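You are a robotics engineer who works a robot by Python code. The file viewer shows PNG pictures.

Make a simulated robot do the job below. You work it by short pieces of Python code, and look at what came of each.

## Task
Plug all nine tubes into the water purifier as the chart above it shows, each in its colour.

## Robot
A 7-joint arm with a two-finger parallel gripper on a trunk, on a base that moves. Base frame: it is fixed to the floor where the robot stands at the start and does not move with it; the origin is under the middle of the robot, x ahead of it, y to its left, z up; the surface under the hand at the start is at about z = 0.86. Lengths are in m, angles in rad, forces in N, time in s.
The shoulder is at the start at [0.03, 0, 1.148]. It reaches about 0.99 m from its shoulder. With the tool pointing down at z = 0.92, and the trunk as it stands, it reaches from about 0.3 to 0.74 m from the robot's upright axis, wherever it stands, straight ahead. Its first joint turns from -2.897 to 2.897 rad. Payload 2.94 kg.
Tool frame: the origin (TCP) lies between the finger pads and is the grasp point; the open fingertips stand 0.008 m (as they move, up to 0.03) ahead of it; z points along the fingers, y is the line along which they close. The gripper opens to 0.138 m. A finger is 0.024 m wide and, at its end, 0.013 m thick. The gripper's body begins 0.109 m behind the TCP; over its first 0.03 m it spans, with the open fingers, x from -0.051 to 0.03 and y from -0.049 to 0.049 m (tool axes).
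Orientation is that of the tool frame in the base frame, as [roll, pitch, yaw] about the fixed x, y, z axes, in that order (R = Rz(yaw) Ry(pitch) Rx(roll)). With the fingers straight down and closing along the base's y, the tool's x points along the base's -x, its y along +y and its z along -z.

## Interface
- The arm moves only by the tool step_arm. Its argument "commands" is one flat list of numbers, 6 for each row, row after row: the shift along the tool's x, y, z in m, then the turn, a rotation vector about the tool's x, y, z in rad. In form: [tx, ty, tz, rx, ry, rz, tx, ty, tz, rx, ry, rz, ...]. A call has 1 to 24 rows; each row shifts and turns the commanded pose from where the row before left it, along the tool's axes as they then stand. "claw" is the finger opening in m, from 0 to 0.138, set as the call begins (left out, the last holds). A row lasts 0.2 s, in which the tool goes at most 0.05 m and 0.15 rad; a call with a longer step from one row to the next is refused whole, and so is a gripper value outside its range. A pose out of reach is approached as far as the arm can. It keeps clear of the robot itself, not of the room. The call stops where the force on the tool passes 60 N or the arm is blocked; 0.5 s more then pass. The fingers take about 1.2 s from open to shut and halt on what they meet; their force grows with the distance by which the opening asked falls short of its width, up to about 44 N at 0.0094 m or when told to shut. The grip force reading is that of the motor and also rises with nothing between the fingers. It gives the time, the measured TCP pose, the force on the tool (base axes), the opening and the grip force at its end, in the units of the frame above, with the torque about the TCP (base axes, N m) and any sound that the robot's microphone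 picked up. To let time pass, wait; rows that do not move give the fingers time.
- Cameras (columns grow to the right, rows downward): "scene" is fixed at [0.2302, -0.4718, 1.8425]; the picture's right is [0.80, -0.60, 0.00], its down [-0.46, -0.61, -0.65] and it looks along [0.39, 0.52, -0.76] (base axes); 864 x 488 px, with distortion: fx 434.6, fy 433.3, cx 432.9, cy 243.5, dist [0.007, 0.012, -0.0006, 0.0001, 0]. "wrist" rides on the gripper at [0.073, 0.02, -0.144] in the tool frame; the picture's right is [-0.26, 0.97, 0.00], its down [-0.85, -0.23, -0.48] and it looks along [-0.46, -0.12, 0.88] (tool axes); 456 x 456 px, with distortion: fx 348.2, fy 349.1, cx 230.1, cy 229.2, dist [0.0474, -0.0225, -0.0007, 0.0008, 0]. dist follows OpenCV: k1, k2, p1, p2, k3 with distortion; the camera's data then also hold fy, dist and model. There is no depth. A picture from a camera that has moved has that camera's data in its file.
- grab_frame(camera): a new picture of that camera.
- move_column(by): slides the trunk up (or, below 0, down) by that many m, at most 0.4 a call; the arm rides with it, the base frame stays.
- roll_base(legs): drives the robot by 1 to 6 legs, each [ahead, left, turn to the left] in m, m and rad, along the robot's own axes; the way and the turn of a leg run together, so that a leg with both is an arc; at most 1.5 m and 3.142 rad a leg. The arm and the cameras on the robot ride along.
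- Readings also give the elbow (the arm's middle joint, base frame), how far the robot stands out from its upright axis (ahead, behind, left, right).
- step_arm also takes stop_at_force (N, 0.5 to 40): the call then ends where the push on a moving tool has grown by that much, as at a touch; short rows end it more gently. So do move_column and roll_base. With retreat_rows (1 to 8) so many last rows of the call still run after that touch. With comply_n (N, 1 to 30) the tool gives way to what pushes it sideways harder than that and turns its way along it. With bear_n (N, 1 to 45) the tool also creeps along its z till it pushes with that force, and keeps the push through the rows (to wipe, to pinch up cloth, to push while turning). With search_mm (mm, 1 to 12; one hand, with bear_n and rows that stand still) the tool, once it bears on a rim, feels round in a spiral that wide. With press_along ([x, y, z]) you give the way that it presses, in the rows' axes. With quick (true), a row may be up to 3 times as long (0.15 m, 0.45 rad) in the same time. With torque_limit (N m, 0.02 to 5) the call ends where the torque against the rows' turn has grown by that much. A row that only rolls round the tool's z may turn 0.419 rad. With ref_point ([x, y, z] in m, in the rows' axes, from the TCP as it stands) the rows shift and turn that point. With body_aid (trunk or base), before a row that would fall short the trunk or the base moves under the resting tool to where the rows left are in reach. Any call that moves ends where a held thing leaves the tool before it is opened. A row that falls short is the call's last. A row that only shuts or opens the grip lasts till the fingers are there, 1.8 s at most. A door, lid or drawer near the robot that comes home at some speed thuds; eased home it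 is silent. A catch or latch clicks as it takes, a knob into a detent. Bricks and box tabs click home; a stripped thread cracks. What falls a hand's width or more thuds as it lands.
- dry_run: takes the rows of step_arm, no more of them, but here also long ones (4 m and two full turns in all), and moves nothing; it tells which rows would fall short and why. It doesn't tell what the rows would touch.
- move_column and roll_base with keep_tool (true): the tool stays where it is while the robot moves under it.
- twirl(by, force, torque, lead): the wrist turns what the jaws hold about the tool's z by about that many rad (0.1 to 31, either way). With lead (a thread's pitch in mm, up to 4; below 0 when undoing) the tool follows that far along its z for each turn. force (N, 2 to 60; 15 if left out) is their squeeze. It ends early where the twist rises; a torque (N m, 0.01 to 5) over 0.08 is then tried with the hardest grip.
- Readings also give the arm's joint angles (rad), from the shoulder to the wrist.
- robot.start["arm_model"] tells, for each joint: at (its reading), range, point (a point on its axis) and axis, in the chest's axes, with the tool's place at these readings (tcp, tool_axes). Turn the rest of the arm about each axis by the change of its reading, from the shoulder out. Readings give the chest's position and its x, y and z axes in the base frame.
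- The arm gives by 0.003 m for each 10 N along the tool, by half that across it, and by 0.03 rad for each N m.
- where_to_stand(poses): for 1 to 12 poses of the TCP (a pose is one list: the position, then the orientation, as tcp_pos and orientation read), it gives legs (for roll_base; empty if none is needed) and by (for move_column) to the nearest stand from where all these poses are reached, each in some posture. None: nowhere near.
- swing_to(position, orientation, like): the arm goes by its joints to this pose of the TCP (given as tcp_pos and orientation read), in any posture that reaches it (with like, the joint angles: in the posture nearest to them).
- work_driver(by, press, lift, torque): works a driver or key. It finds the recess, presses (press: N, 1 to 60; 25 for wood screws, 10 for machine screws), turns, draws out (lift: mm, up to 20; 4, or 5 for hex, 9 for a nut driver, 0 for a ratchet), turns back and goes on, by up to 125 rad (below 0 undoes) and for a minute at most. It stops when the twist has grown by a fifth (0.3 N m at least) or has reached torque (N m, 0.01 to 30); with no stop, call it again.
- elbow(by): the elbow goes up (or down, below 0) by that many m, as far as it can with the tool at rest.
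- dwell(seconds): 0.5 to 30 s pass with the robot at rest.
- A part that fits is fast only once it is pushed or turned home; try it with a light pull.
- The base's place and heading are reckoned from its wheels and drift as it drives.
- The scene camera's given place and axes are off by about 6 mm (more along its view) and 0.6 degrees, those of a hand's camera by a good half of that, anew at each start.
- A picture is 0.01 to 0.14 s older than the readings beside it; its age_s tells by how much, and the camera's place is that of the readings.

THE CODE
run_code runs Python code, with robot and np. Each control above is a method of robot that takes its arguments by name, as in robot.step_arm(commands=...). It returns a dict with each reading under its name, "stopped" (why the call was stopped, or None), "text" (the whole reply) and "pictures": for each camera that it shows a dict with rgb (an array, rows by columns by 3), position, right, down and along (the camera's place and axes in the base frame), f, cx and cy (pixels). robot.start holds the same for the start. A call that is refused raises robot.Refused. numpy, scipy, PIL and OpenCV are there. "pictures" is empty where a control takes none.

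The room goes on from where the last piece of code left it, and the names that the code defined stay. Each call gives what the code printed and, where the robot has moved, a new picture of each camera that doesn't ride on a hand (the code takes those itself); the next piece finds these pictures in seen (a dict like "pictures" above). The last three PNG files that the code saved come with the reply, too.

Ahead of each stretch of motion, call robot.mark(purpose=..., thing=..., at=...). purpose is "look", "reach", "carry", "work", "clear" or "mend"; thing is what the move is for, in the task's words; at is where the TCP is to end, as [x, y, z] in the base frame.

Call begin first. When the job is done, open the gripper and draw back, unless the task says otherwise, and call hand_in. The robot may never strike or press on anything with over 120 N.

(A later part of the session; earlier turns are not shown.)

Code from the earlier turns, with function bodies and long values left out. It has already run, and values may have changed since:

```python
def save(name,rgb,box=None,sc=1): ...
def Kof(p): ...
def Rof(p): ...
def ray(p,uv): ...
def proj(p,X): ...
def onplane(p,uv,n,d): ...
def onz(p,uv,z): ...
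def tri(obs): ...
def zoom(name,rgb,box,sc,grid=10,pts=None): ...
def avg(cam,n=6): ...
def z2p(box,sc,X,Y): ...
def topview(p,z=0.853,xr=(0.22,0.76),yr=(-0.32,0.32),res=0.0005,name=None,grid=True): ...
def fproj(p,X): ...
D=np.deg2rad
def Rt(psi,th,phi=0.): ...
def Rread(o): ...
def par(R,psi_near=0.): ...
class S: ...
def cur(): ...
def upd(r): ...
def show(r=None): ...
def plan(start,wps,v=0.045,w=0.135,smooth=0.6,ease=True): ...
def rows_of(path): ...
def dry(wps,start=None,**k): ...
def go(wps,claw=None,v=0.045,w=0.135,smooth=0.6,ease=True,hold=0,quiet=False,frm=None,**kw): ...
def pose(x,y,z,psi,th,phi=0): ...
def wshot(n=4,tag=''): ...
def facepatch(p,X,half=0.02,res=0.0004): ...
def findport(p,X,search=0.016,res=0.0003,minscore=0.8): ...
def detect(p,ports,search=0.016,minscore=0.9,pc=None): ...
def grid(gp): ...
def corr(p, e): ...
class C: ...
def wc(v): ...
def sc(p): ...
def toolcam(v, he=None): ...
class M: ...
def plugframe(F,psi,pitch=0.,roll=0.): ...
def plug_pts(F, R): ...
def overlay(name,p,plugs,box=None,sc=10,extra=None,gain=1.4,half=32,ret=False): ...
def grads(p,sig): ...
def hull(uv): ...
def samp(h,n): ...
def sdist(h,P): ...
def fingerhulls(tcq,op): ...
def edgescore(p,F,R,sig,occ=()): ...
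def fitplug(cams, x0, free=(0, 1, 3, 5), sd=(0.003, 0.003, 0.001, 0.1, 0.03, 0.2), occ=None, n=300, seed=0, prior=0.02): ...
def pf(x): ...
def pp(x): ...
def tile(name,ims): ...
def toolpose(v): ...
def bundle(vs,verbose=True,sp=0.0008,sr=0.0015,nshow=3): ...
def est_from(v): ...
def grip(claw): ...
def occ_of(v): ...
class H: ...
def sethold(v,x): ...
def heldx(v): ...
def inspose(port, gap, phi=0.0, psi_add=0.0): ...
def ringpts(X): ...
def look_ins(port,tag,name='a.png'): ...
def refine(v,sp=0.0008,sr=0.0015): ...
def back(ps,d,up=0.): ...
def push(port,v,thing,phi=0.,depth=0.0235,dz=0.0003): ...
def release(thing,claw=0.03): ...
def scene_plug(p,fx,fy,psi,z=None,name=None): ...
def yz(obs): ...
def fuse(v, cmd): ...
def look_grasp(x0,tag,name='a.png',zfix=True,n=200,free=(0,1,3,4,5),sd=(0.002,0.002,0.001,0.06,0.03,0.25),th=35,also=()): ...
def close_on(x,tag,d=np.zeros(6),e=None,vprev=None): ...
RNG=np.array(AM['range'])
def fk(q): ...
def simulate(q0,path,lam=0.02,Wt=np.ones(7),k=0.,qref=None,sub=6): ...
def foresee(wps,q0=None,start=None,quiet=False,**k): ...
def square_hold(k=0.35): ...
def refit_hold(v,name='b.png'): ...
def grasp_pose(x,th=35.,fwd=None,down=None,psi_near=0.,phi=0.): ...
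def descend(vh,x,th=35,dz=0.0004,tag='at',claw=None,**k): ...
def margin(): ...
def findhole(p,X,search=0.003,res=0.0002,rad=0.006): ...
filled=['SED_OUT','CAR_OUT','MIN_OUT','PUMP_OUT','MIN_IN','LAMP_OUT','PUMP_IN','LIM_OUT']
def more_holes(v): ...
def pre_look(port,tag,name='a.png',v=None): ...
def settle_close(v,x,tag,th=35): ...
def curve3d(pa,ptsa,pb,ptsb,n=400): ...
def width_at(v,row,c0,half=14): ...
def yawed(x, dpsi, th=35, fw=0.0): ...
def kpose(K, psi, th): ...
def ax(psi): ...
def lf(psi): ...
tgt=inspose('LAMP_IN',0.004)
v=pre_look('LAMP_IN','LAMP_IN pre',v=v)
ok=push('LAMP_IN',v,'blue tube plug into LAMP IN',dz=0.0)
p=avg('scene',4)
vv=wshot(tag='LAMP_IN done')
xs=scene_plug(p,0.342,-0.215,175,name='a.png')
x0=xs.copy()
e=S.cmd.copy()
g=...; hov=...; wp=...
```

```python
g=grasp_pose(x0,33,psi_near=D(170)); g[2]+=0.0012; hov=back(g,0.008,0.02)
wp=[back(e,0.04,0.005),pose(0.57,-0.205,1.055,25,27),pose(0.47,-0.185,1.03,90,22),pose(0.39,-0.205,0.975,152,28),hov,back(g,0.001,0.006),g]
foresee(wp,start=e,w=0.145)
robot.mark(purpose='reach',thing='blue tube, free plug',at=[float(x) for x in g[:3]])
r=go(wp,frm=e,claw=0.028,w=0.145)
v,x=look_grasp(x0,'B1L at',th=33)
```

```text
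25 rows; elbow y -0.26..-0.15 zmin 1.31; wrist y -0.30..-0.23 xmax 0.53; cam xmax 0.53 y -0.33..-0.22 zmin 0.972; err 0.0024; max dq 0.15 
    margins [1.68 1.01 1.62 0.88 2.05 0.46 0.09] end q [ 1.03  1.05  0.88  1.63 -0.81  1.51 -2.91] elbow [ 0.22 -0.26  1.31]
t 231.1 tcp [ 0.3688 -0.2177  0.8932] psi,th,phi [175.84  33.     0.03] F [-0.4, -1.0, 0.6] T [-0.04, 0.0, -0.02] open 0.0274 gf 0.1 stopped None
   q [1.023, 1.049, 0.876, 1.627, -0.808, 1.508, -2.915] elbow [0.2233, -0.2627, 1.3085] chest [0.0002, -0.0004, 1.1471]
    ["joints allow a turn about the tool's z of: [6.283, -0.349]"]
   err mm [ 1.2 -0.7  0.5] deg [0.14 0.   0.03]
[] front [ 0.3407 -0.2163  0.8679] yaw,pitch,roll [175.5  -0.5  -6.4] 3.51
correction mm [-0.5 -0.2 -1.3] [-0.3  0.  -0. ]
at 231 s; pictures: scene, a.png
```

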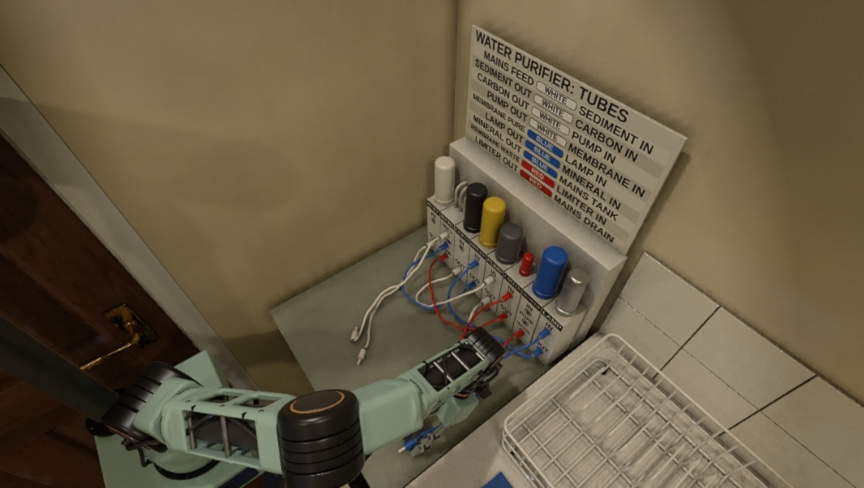

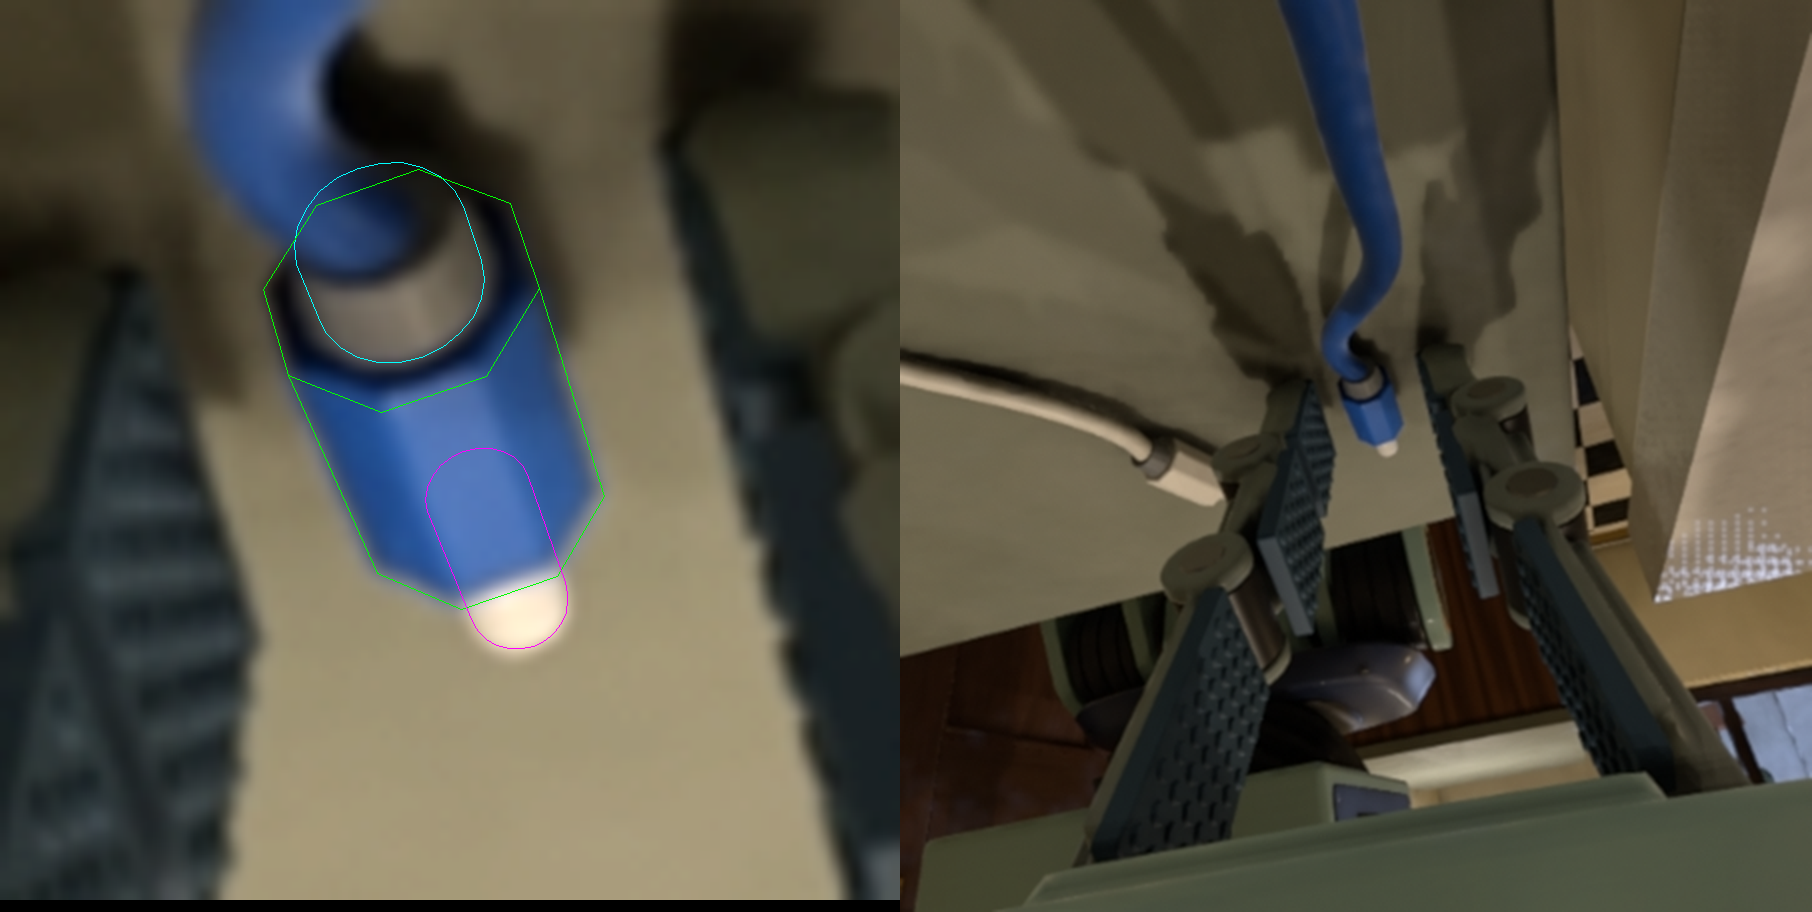

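```python
v,x=settle_close(v,x,'B1L held',th=33)
e=est_from(v); tgt=inspose('PURE',0.004); print(np.round(e,3),np.round(tgt,4))
wp=[e+[0.002,0,0.028,0,0,0],pose(0.39,-0.19,0.985,150,31),pose(0.455,-0.15,1.03,92,28),pose(0.56,-0.16,1.03,30,31),tgt+[-0.035,0,0.015,0,0,0],tgt-[0.01,0,0,0,0,0],tgt]
foresee(wp,start=e,w=0.14)
p=avg('scene',4); topview(sc(p),z=C.zp,xr=(0.32,0.60),yr=(-0.05,0.23),res=0.00028,name='c.png')
```

```text
along 0.5 mm, adjust False
t 231.8 tcp [ 0.3688 -0.2177  0.8931] psi,th,phi [175.84  33.     0.03] F [0.4, -0.5, 0.3] T [0.03, -0.01, 0.02] open 0.0149 gf 43.4 stopped None
   q [1.023, 1.049, 0.876, 1.627, -0.808, 1.508, -2.913] elbow [0.2233, -0.2627, 1.3085] chest [0.0002, -0.0004, 1.1471]
    ['mean force: [0.03, 0.15, -0.02]', "joints allow a turn about the tool's z of: [6.283, -0.349]"]
front [ 0.3396 -0.217   0.8679] yaw,pitch,roll [174.9  -0.7  -5.5] 2.95
in hand: front [-0.0104  0.0007  0.0364] axis [-0.831 -0.017  0.555] tilt 33.7 side -1.0
body front ahead of pad corner: 4.0 mm
[ 0.368 -0.218  0.893  3.069  0.576  0.001] [ 0.6653 -0.1753  0.9691  0.006   0.5888  0.    ]
26 rows; elbow y -0.26..-0.12 zmin 1.31; wrist y -0.29..-0.18 xmax 0.52; cam xmax 0.52 y -0.31..-0.16 zmin 0.971; err 0.0014; max dq 0.15 
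    margins [1.65 1.01 1.63 0.71 2.05 0.43 0.08] end q [ 0.55  0.65  0.27  1.71  0.19  0.25 -0.56] elbow [ 0.24 -0.12  1.41]
at 232 s; pictures: scene, b.png, c.png
```

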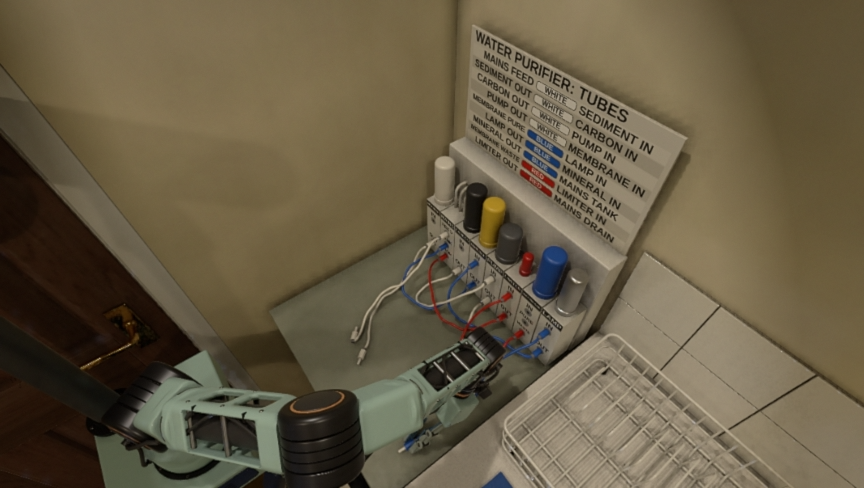

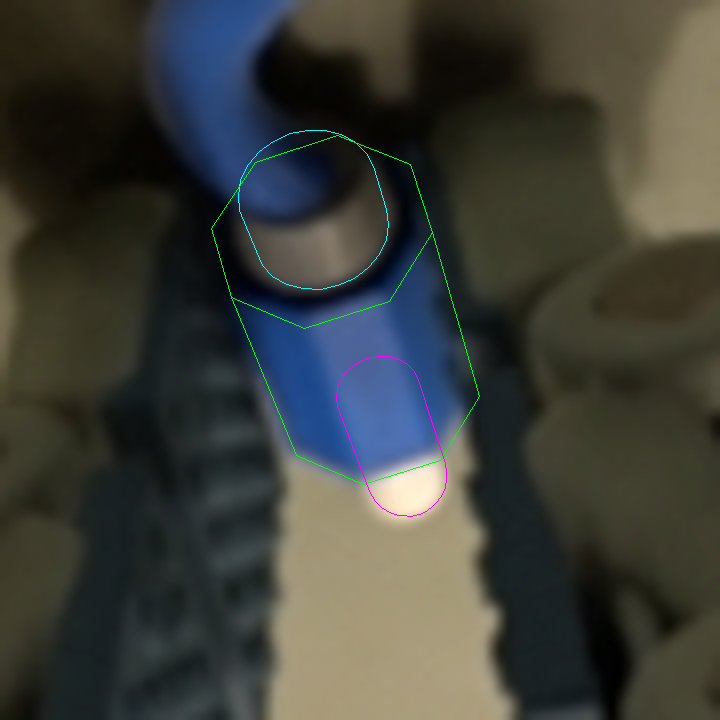

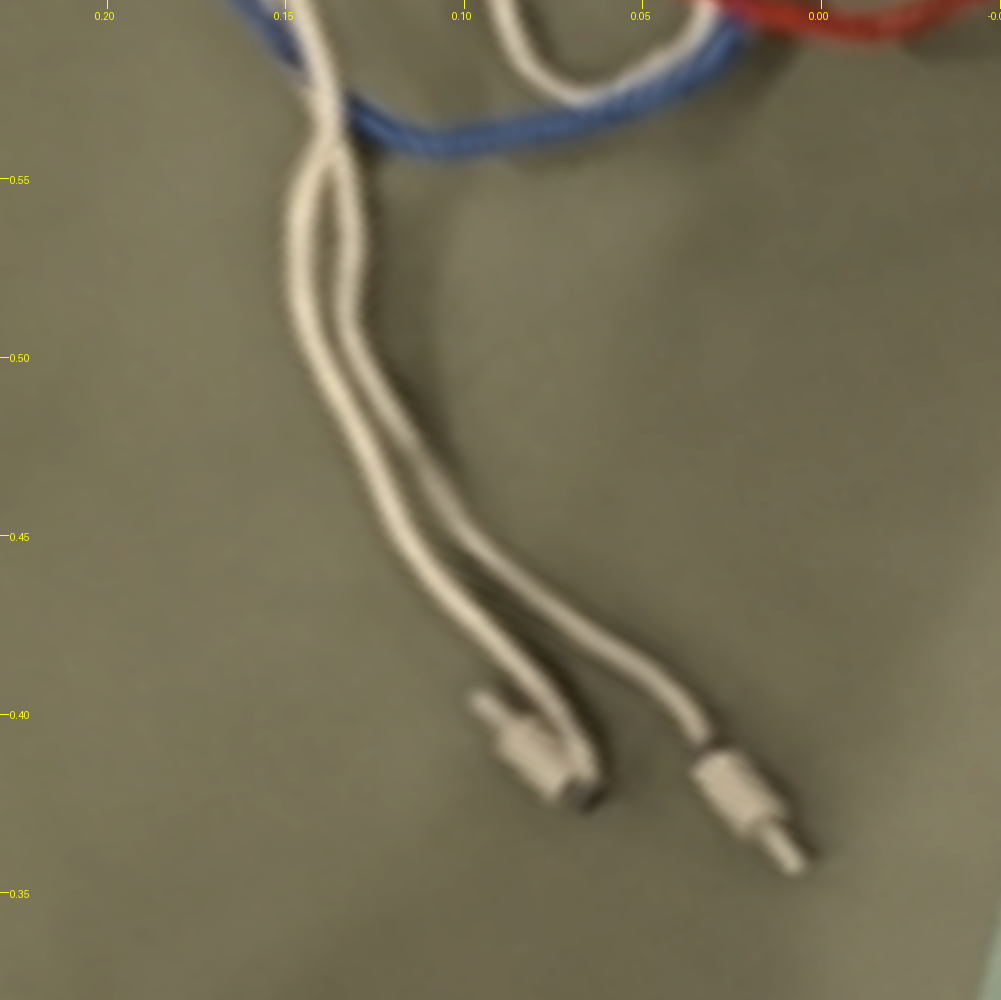

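```python
robot.mark(purpose='carry',thing='blue tube plug to MEMBRANE PURE',at=[float(x) for x in tgt[:3]])
r=go(wp,frm=e,w=0.14)
v=pre_look('PURE','PURE pre')
refit_hold(v); margin()
v=pre_look('PURE','PURE pre',v=v)
```

```text
t 237.8 tcp [ 0.6673 -0.1737  0.9699] psi,th,phi [ 0.43 33.63  0.17] F [-0.2, -0.8, 0.3] T [0.01, 0.0, -0.03] open 0.0149 gf 43.8 stopped None
   q [0.545, 0.651, 0.267, 1.707, 0.199, 0.253, -0.56] elbow [0.2414, -0.1178, 1.4135] chest [0.0005, 0.0004, 1.1473]
    ["joints allow a turn about the tool's z of: [4.363, -3.491]"]
   err mm [2.  1.6 0.8] deg [ 0.09 -0.1   0.17]
['MEM_IN'] front [ 0.6952 -0.1727  0.9464] yaw,pitch,roll [ 0.1 -0.1 -5.3] tip-port mm [-3.1  1.9  1.8]
refit front [ 0.6952 -0.1733  0.9462] yaw,pitch,roll [ 0.2  1.  -2.4] 3.2 was front [ 0.6952 -0.1727  0.9464] yaw,pitch,roll [ 0.1 -0.1 -5.3]
in hand: front [-0.0103 -0.      0.0366] axis [-0.842 -0.004  0.539] tilt 32.6 side -0.2
body front ahead of pad corner: 3.9 mm
['MEM_IN'] front [ 0.6952 -0.1733  0.9462] yaw,pitch,roll [ 0.3  1.  -2.4] tip-port mm [-3.1  1.3  1.9]
at 238 s; pictures: scene, b.png, a.png
```

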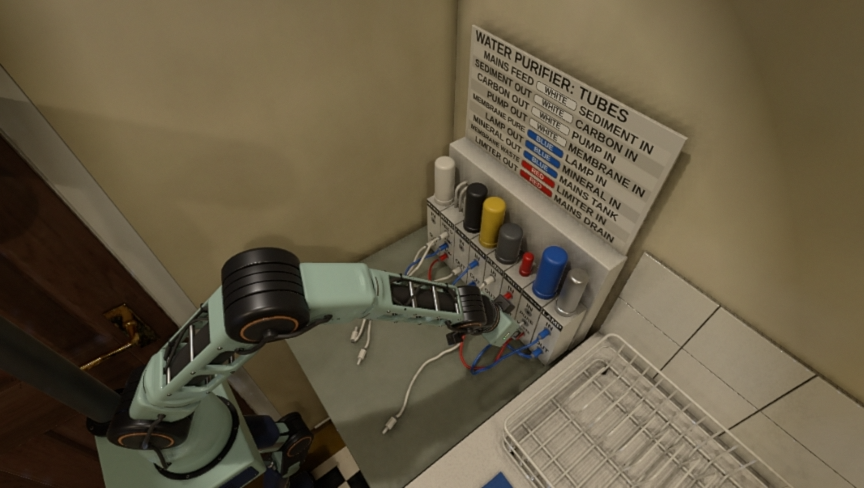

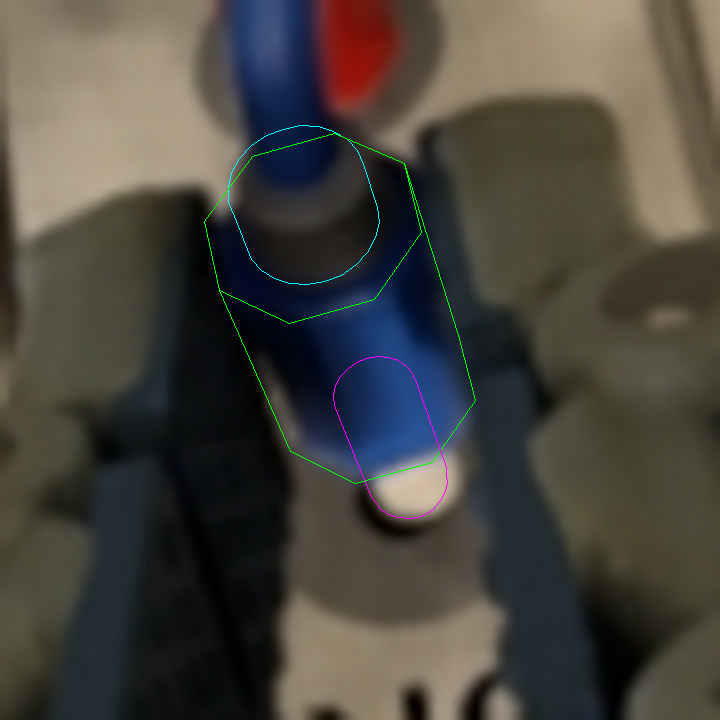

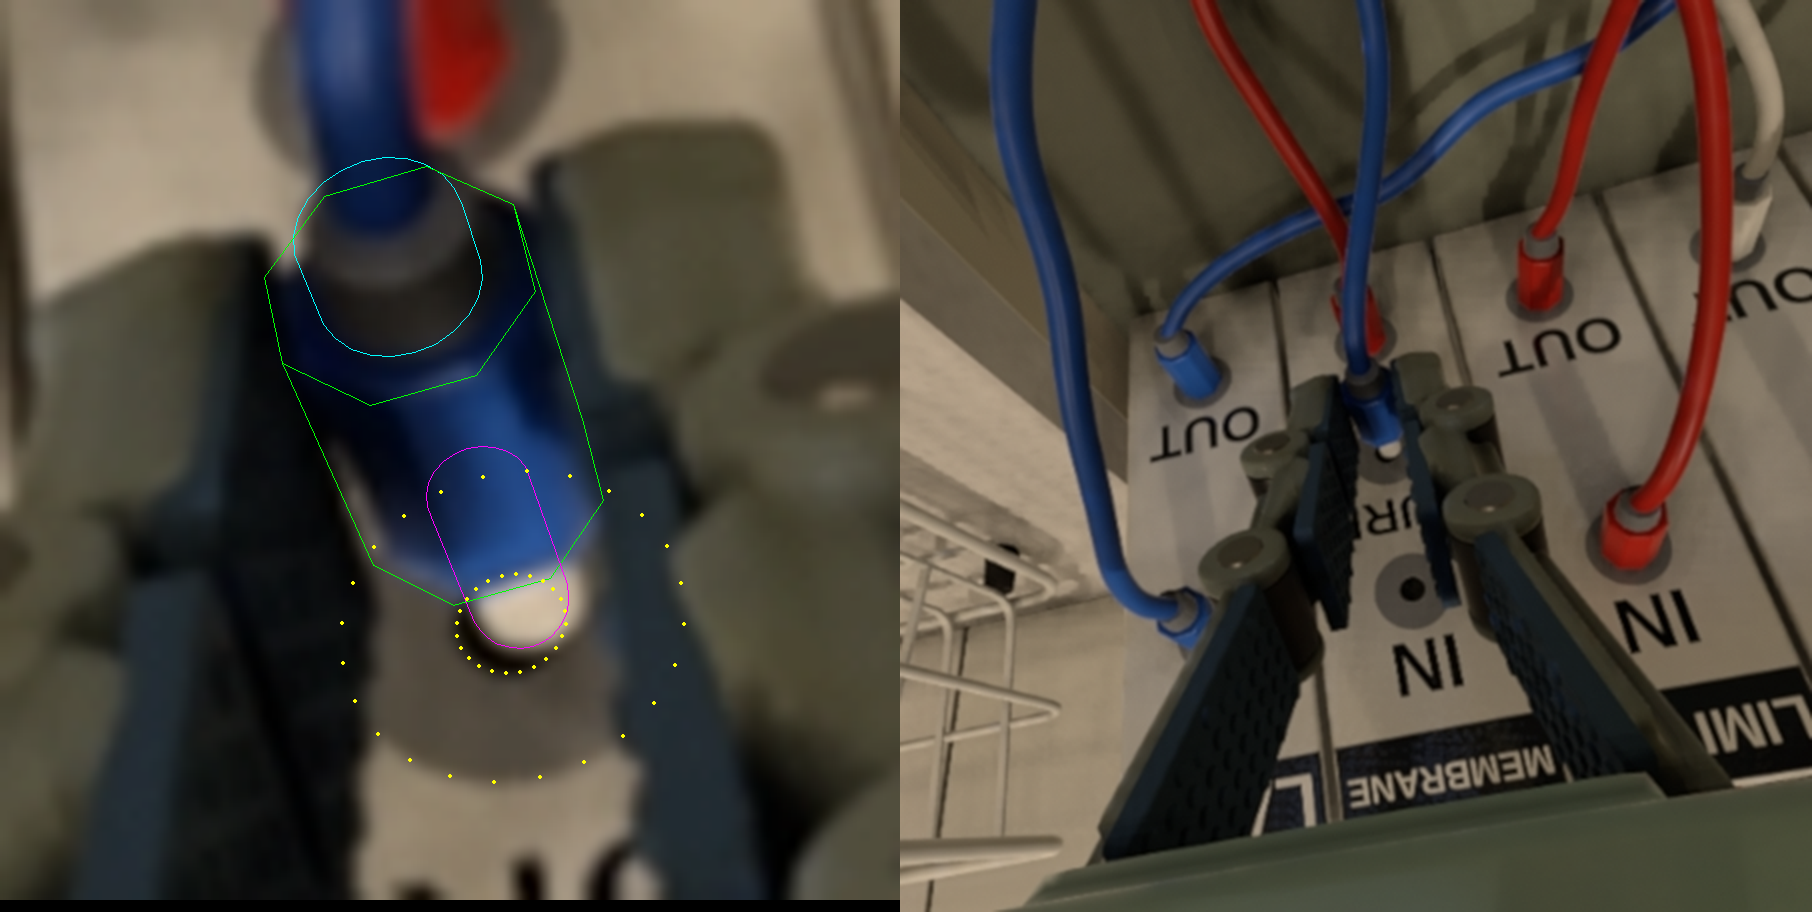

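```python
H.tip=H.tip+[0,0.0004,0]; H.F=H.F+[0,0.0004,0]
ok=push('PURE',v,'blue tube plug into MEMBRANE PURE',dz=-0.0002)
if ok:
    release('blue tube plug'); filled.append('PURE')
p=avg('scene',4); topview(sc(p),z=C.zp,xr=(0.24,0.74),yr=(-0.32,0.32),res=0.0005,name='c.png')
vv=wshot(tag='PURE done'); save('b.png',vv['rgb'],sc=2)
```

```text
t 239.8 tcp [ 0.6874 -0.1756  0.9686] psi,th,phi [ 0.3  31.91 -0.13] F [-13.1, 1.8, 3.5] T [0.06, 0.28, 0.07] open 0.0149 gf 43.9 stopped None
   q [0.468, 0.702, 0.195, 1.592, 0.178, 0.339, -0.508] elbow [0.2631, -0.1092, 1.3986] chest [-0.0022, -0.0, 1.1469]
    ["joints allow a turn about the tool's z of: [4.189, -3.491]", 'heard: snap']
   err mm [-5.9 -0.7 -1.1] deg [ 0.18 -0.73 -0.13]
snap True tip-port mm [17.3 -0.6 -1.8]
t 240.6 tcp [ 0.6869 -0.1754  0.9682] psi,th,phi [ 0.18 32.89 -0.22] F [3.3, 2.1, 0.9] T [0.0, 0.01, 0.06] open 0.0149 gf 43.8 stopped None
   q [0.483, 0.691, 0.211, 1.621, 0.182, 0.302, -0.52] elbow [0.2609, -0.1122, 1.402] chest [0.0009, 0.0005, 1.1462]
    ["joints allow a turn about the tool's z of: [4.189, -3.491]"]
   err mm [ 2.5 -0.5 -1.5] deg [ 0.06  0.24 -0.22]
after pull: tip-port mm [17.2 -0.5 -1.5]
released 0.0292 [-0.2, 1.3, 0.0]
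at 242 s; pictures: scene, c.png, b.png
```

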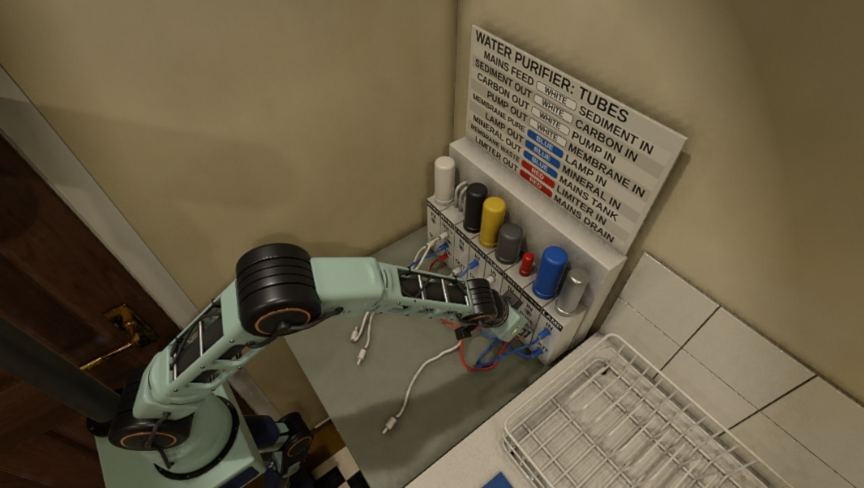

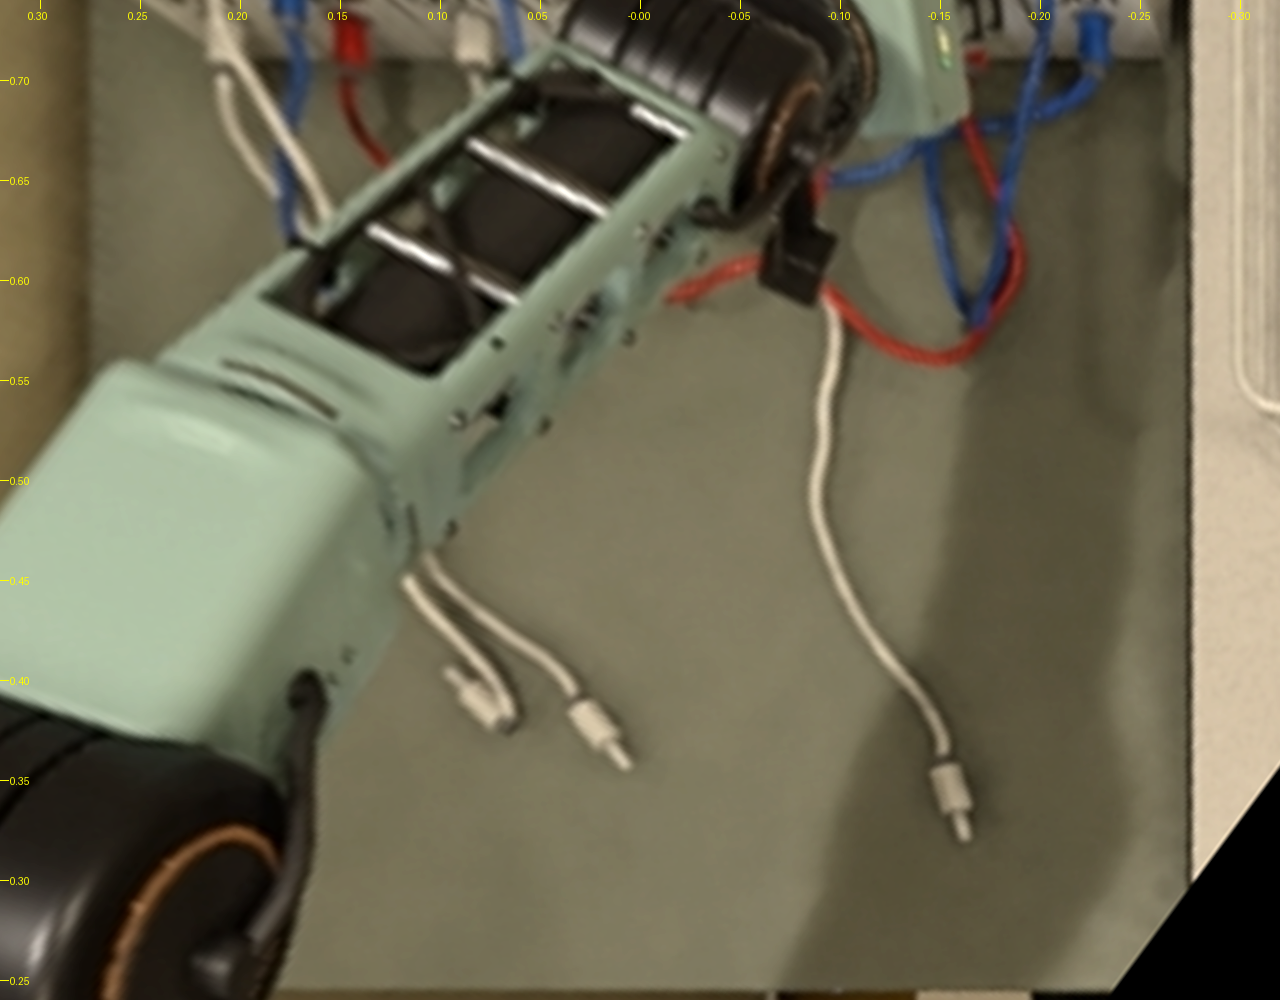

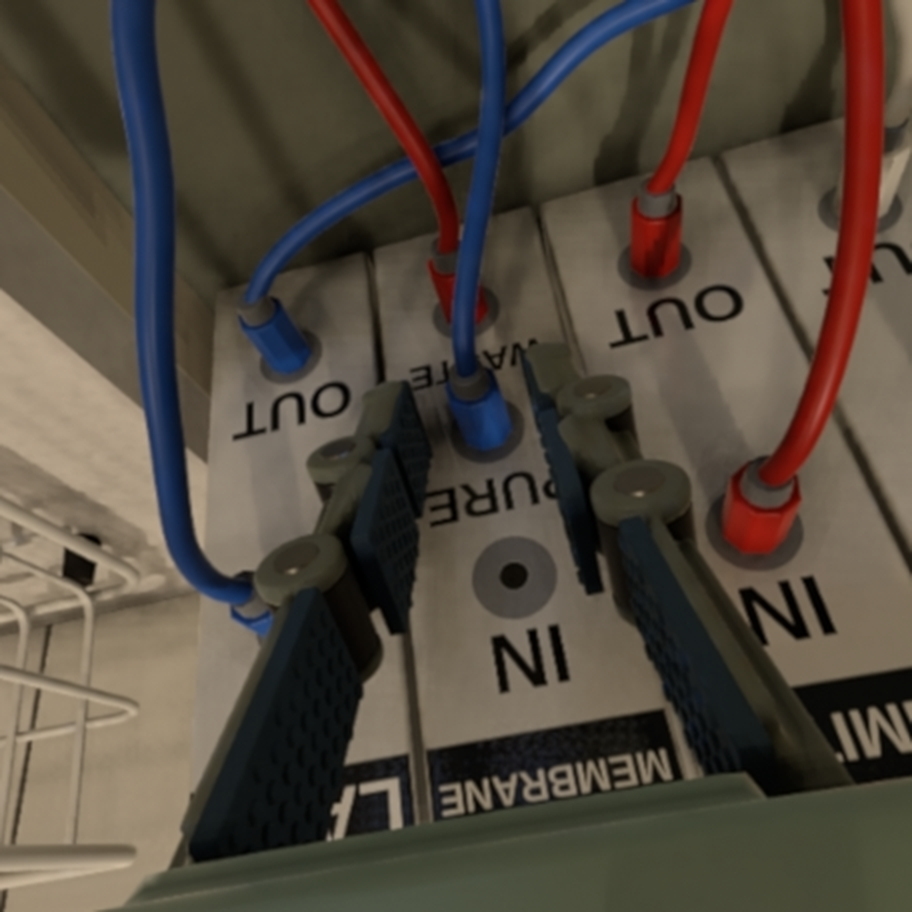

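```python
xs=scene_plug(p,0.336,-0.158,-166,name='a.png'); x0=xs.copy(); x0[0]-=0.0015; x0[1]-=0.0008
e=S.cmd.copy(); print(np.round(e,4),np.round(cur(),4))
e[:3]=0.5*(e[:3]+cur()[:3]-[0.0015,0,0])
g=grasp_pose(x0,33,psi_near=D(-170)); g[2]+=0.0008; hov=back(g,0.008,0.02)
wp=[back(e,0.04,0.005),pose(0.585,-0.175,1.03,-22,27),pose(0.48,-0.185,1.02,-85,22),pose(0.39,-0.16,0.97,-143,28),hov,back(g,0.001,0.006),g]
foresee(wp,start=e,w=0.145); r=dry(wp,start=e); print(g)
```

```text
scene fit front [ 0.3353 -0.1583  0.8679] yaw,pitch,roll [-163.7    0.     0. ] 4.36
[ 0.6844 -0.1749  0.9697  0.002   0.5698  0.    ] [ 0.6843 -0.1746  0.9683  0.0016  0.571  -0.0047]
24 rows; elbow y -0.11..0.11 zmin 1.33; wrist y -0.17..-0.07 xmax 0.54; cam xmax 0.53 y -0.15..-0.05 zmin 0.972; err 0.0013; max dq 0.21 
    margins [2.3  1.1  1.62 0.64 2.48 0.83 0.77] end q [-0.42  0.96 -0.88  1.84  0.38  1.14  2.23] elbow [0.32 0.1  1.33]
25 rows; every row is in reach
[ 0.35978826 -0.15151374  0.89228962 -2.85695686  0.57595865  0.        ]
at 242 s; pictures: scene, a.png
```

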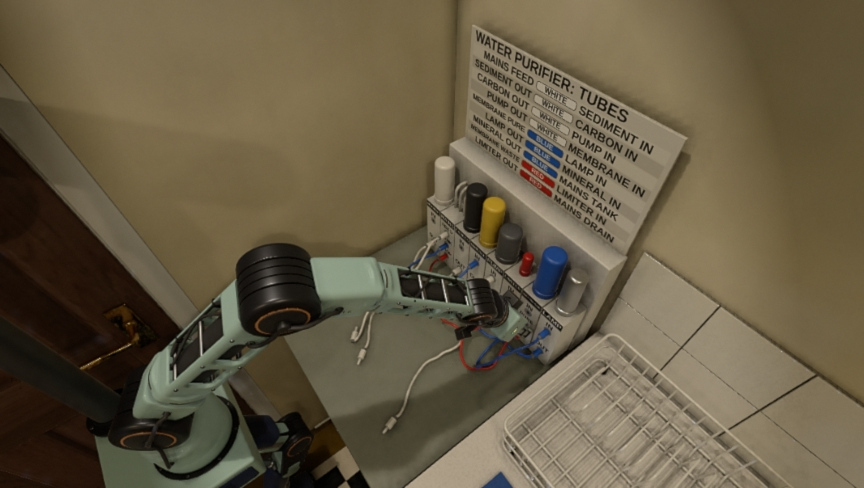

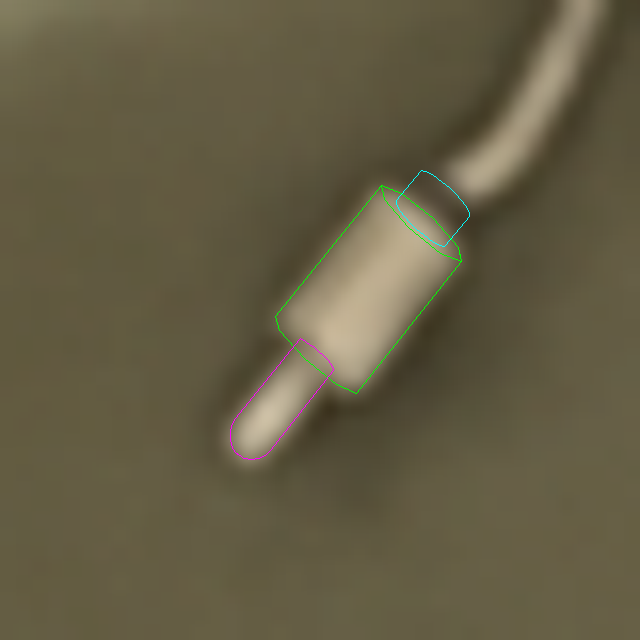

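```python
robot.mark(purpose='reach',thing='white tube from PUMP OUT, free plug',at=[float(x) for x in g[:3]])
r=go(wp,frm=e,claw=0.028,w=0.145)
v,x=look_grasp(x0,'W3 at',th=33)
```

```text
t 246.7 tcp [ 0.3579 -0.1517  0.8905] psi,th,phi [-163.72   33.29    0.27] F [-0.9, -1.1, 3.4] T [0.09, 0.09, 0.02] open 0.0281 gf 0.0 stopped None
   q [-0.428, 0.972, -0.888, 1.836, 0.387, 1.138, 2.225] elbow [0.3233, 0.1033, 1.3319] chest [0.001, -0.0007, 1.1476]
    ["joints allow a turn about the tool's z of: [1.396, -6.283]"]
   err mm [-1.9 -0.2 -1.8] deg [-0.03  0.29  0.27]
[] front [ 0.3353 -0.1587  0.8679] yaw,pitch,roll [-163.1   -2.   -18.6] 2.89
correction mm [ 2.   1.5 -0.2] [ 0.5 -0.2 -0.2]
at 247 s; pictures: scene, a.png
```

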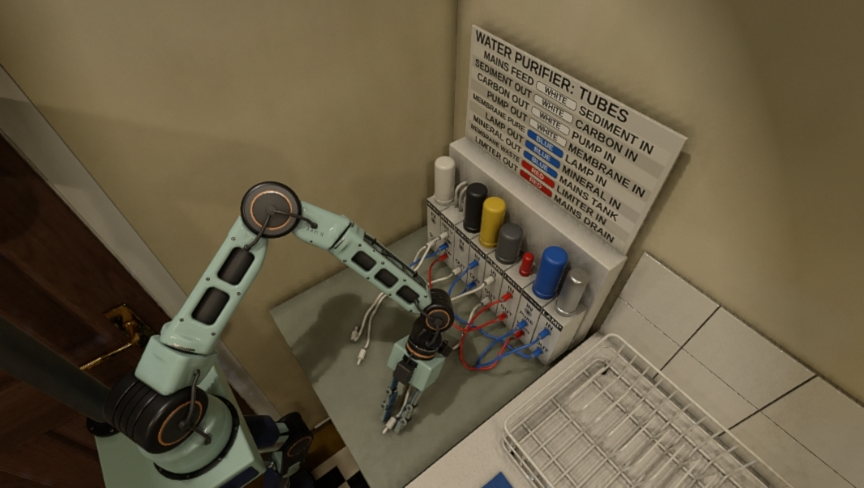

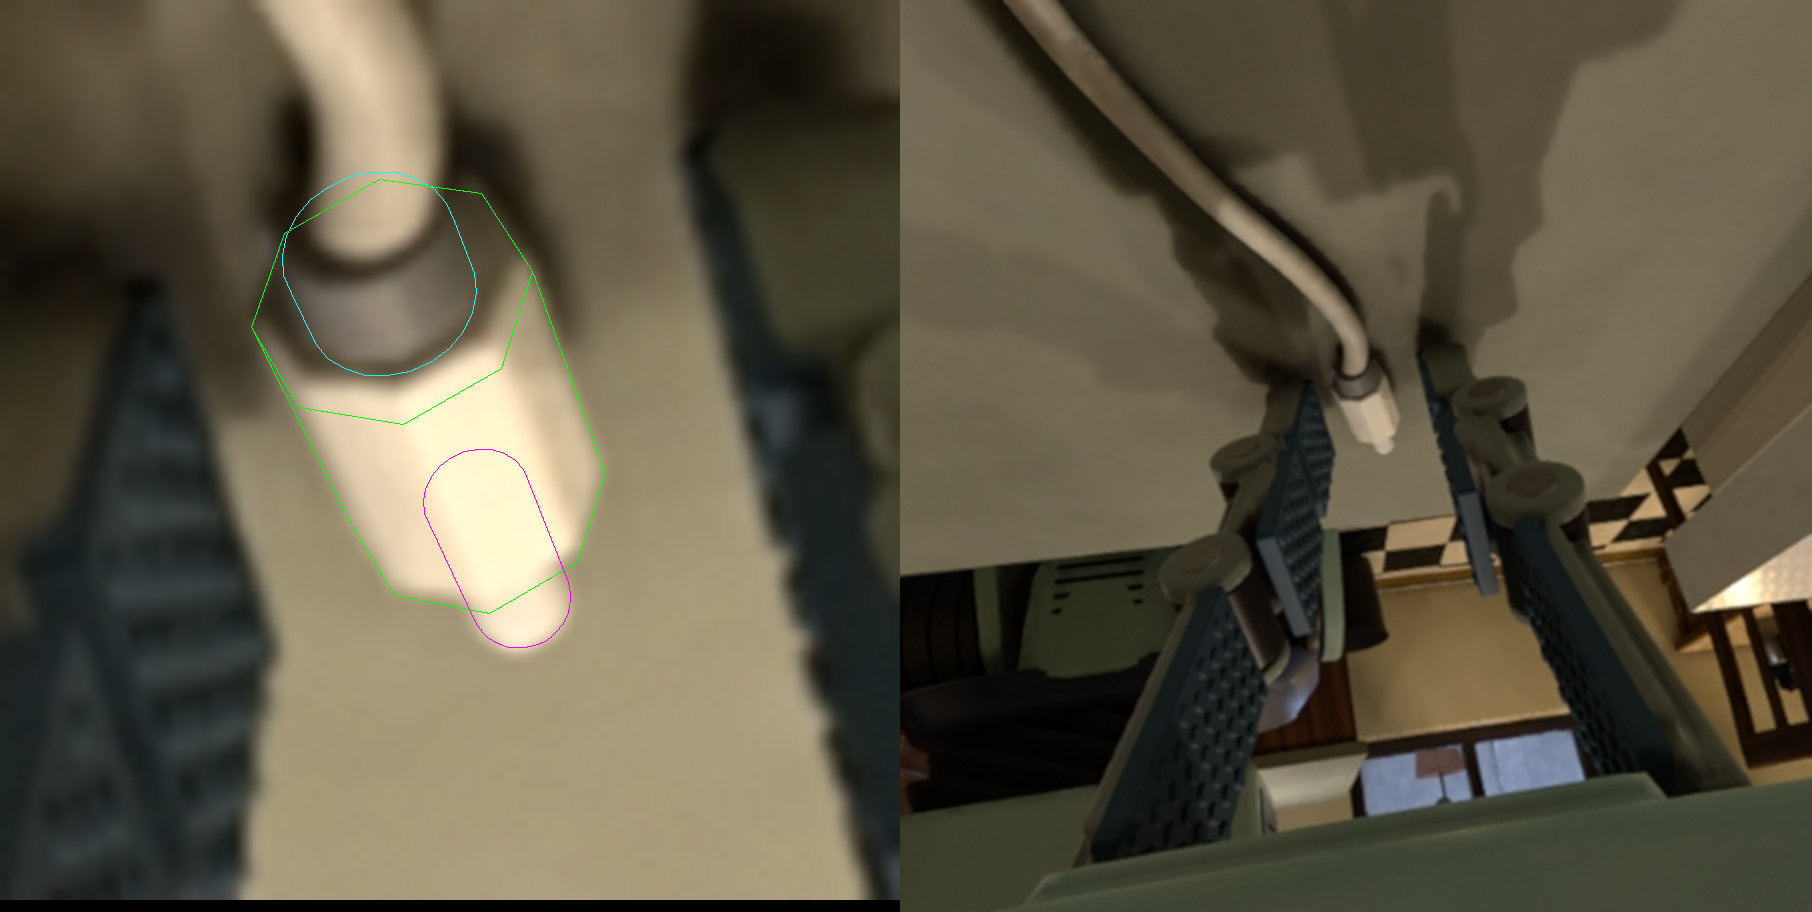

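```python
e=est_from(v)
v,x=close_on(x,'W3 held',d=np.array([0.002,0.0014,0.0013,0,0,0]),e=e); square_hold(); margin()
e=est_from(v); tgt=inspose('MEM_IN',0.004); print(np.round(e,3),np.round(tgt,4))
wp=[e+[0.003,0,0.028,0,0,0],pose(0.39,-0.165,0.985,-140,31),pose(0.46,-0.185,1.035,-85,28),pose(0.56,-0.18,1.05,-28,31),tgt+[-0.035,0,0.012,0,0,0],tgt-[0.01,0,0,0,0,0],tgt]
foresee(wp,start=e,w=0.14)
```

```text
t 247.9 tcp [ 0.3606 -0.1524  0.8905] psi,th,phi [-163.36   33.12    0.22] F [-0.7, -0.8, 0.7] T [-0.01, -0.01, 0.01] open 0.0149 gf 43.5 stopped None
   q [-0.429, 0.97, -0.887, 1.833, 0.389, 1.14, 2.227] elbow [0.3212, 0.1021, 1.333] chest [0.0012, -0.001, 1.1475]
    ['mean force: [-0.19, 0.14, 0.71]', "joints allow a turn about the tool's z of: [1.396, -6.283]"]
front [ 0.3337 -0.1619  0.8679] yaw,pitch,roll [-162.3   -2.4  -17.9] 2.82
in hand: front [-0.0113  0.0011  0.0359] axis [-0.813  0.021  0.582] tilt 35.6 side 1.2
body front ahead of pad corner: 4.8 mm
[ 0.361 -0.152  0.892 -2.853  0.579  0.004] [ 0.6641 -0.1756  1.0124 -0.0072  0.6208  0.    ]
24 rows; elbow y -0.11..0.12 zmin 1.33; wrist y -0.17..-0.05 xmax 0.51; cam xmax 0.52 y -0.15..-0.04 zmin 0.971; err 0.0013; max dq 0.26 
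    margins [2.22 1.09 1.59 0.54 2.47 0.83 0.77] end q [ 0.56  0.57  0.28  1.72  0.21  0.29 -0.55] elbow [ 0.22 -0.11  1.43]
at 248 s; pictures: scene, b.png
```

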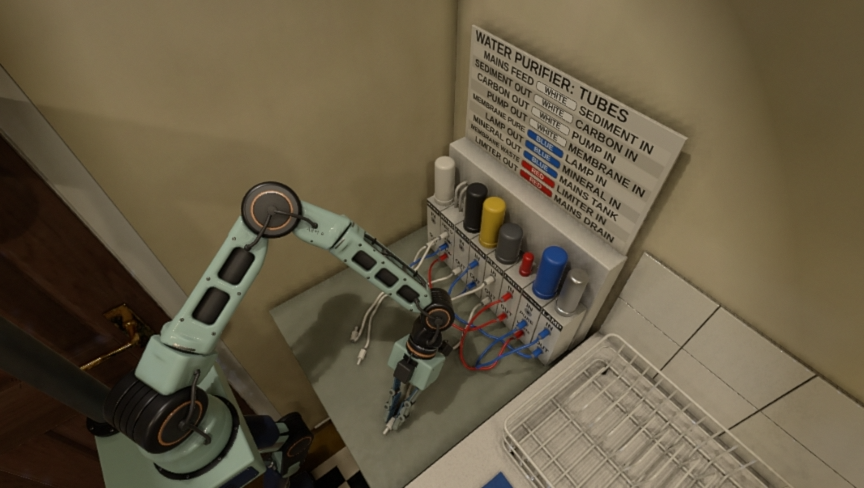

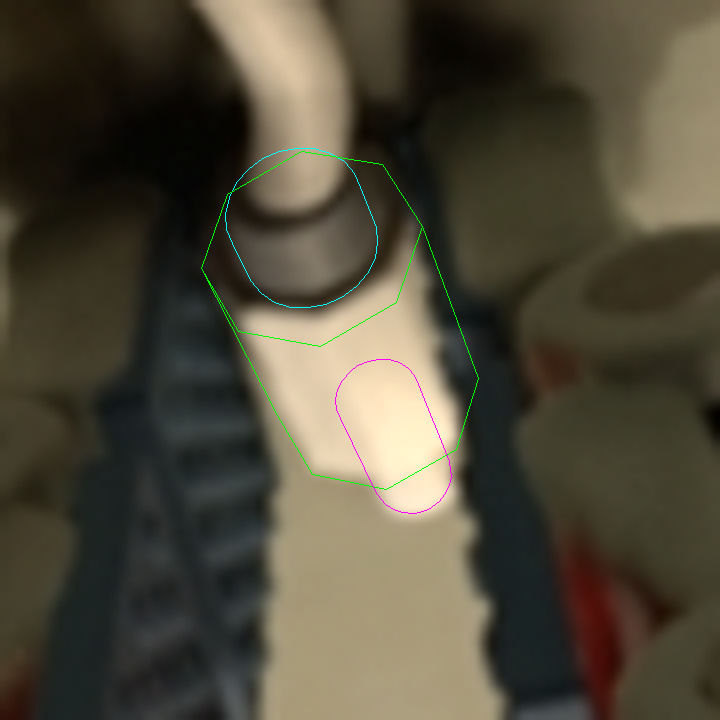

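```python
dH=np.array([0.0005,0.0001,-0.0011]); H.F=H.F+dH; H.tip=H.tip+dH; margin()
tgt=inspose('MEM_IN',0.0045)
wp=[e+[0.003,0,0.028,0,0,0],pose(0.39,-0.165,0.985,-140,31),pose(0.46,-0.18,1.035,-85,28),pose(0.56,-0.178,1.05,-28,31),tgt+[-0.035,0,0.012,0,0,0],tgt-[0.01,0,0,0,0,0],tgt]
robot.mark(purpose='carry',thing='white tube plug to MEMBRANE IN',at=[float(x) for x in tgt[:3]])
r=go(wp,frm=e,w=0.14)
v=pre_look('MEM_IN','MEM_IN pre')
```

```text
body front ahead of pad corner: 3.7 mm
t 253.2 tcp [ 0.6646 -0.1768  1.0128] psi,th,phi [-0.7  35.92  0.03] F [0.8, 0.5, -0.1] T [-0.02, -0.02, -0.03] open 0.0149 gf 43.1 stopped None
   q [0.564, 0.572, 0.279, 1.723, 0.216, 0.279, -0.552] elbow [0.2225, -0.1074, 1.4337] chest [0.0013, -0.001, 1.1475]
    ["joints allow a turn about the tool's z of: [4.363, -3.491]"]
   err mm [-0. -1.  1.] deg [-0.29  0.35  0.03]
[] front [ 0.6943 -0.1759  0.9905] yaw,pitch,roll [ -0.2   0.2 -18.2] tip-port mm [-3.9 -1.4  0.8]
at 253 s; pictures: scene, a.png
```

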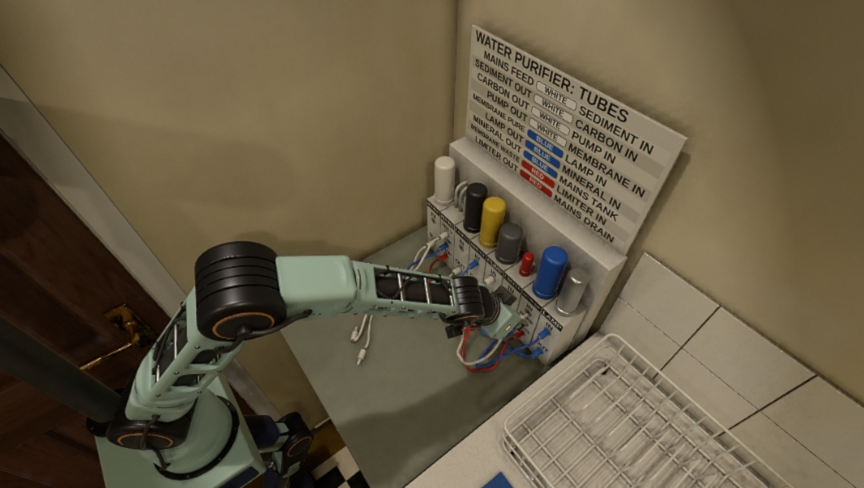

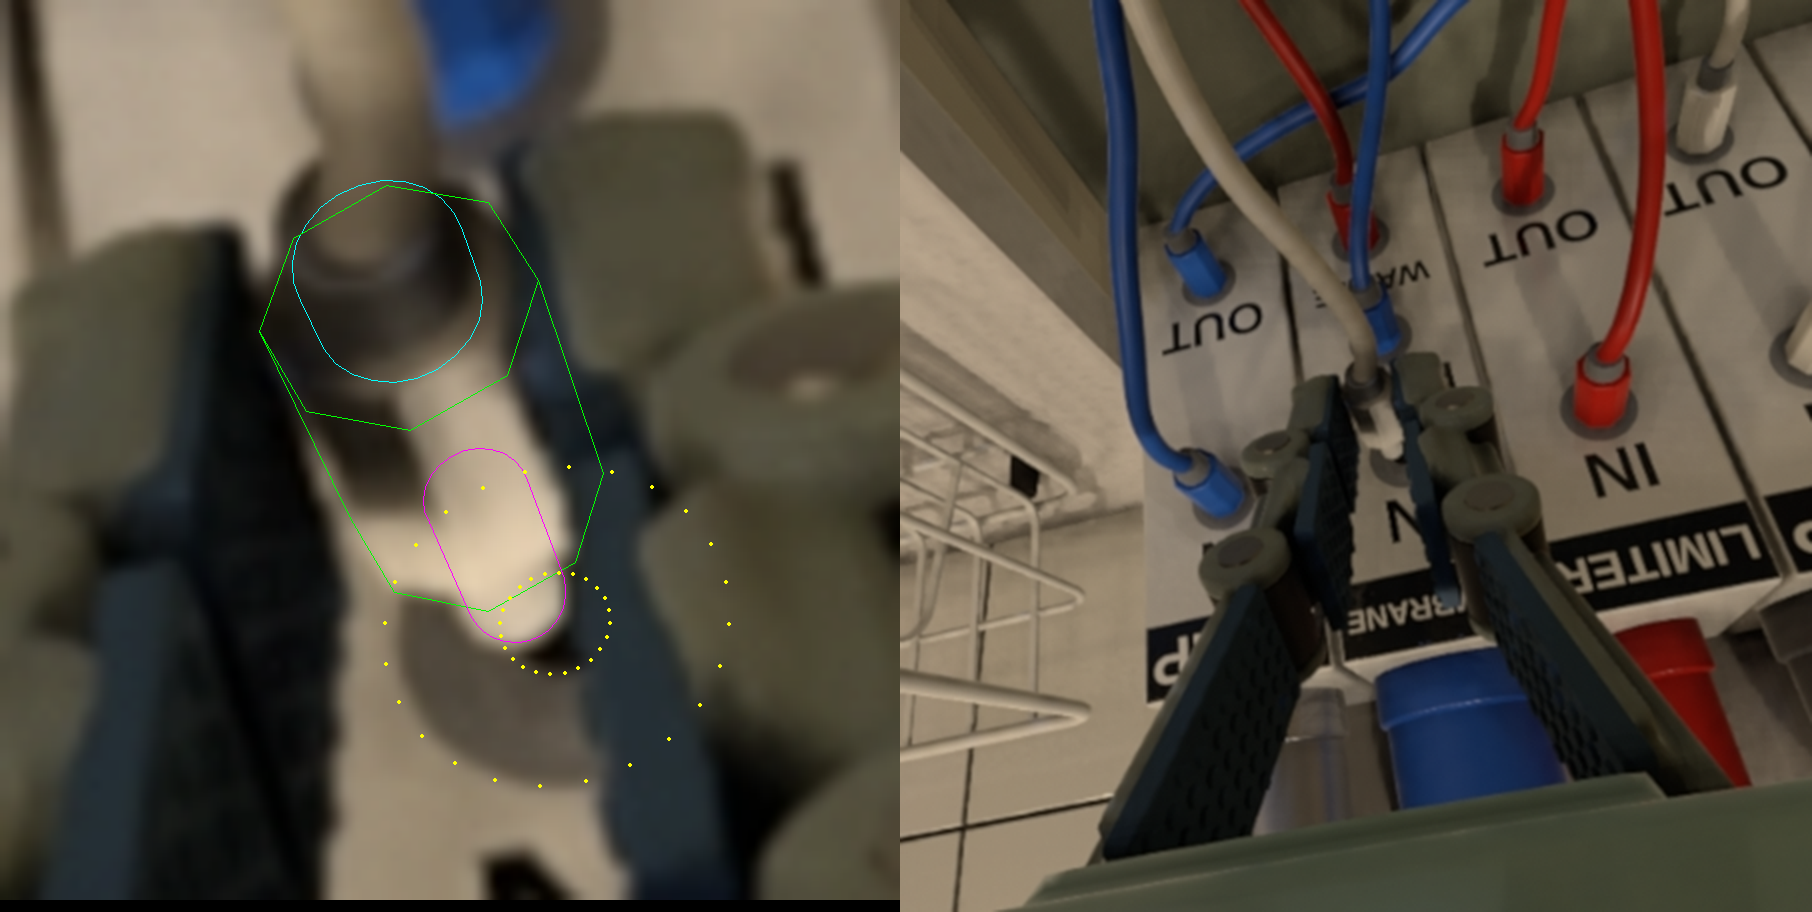

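```python
refit_hold(v); margin()
v=pre_look('MEM_IN','MEM_IN pre',v=v)
H.tip=H.tip-[0,0.0005,0]; H.F=H.F-[0,0.0005,0]
print(np.round(inspose('MEM_IN',0.004)-est_from(v),4))
```

```text
refit front [ 0.6943 -0.1769  0.99  ] yaw,pitch,roll [  1.4   3.3 -19.7] 3.03 was front [ 0.6943 -0.1759  0.9905] yaw,pitch,roll [ -0.2   0.2 -18.2]
in hand: front [-0.0105  0.0004  0.0353] axis [-0.843  0.036  0.537] tilt 32.5 side 2.1
body front ahead of pad corner: 3.3 mm
[] front [ 0.6943 -0.1766  0.99  ] yaw,pitch,roll [  0.4   3.3 -19.6] tip-port mm [-4.  -1.9  1.1]
[ 0.0013  0.0027  0.0014 -0.007  -0.0579 -0.0005]
at 253 s; pictures: b.png, a.png
```

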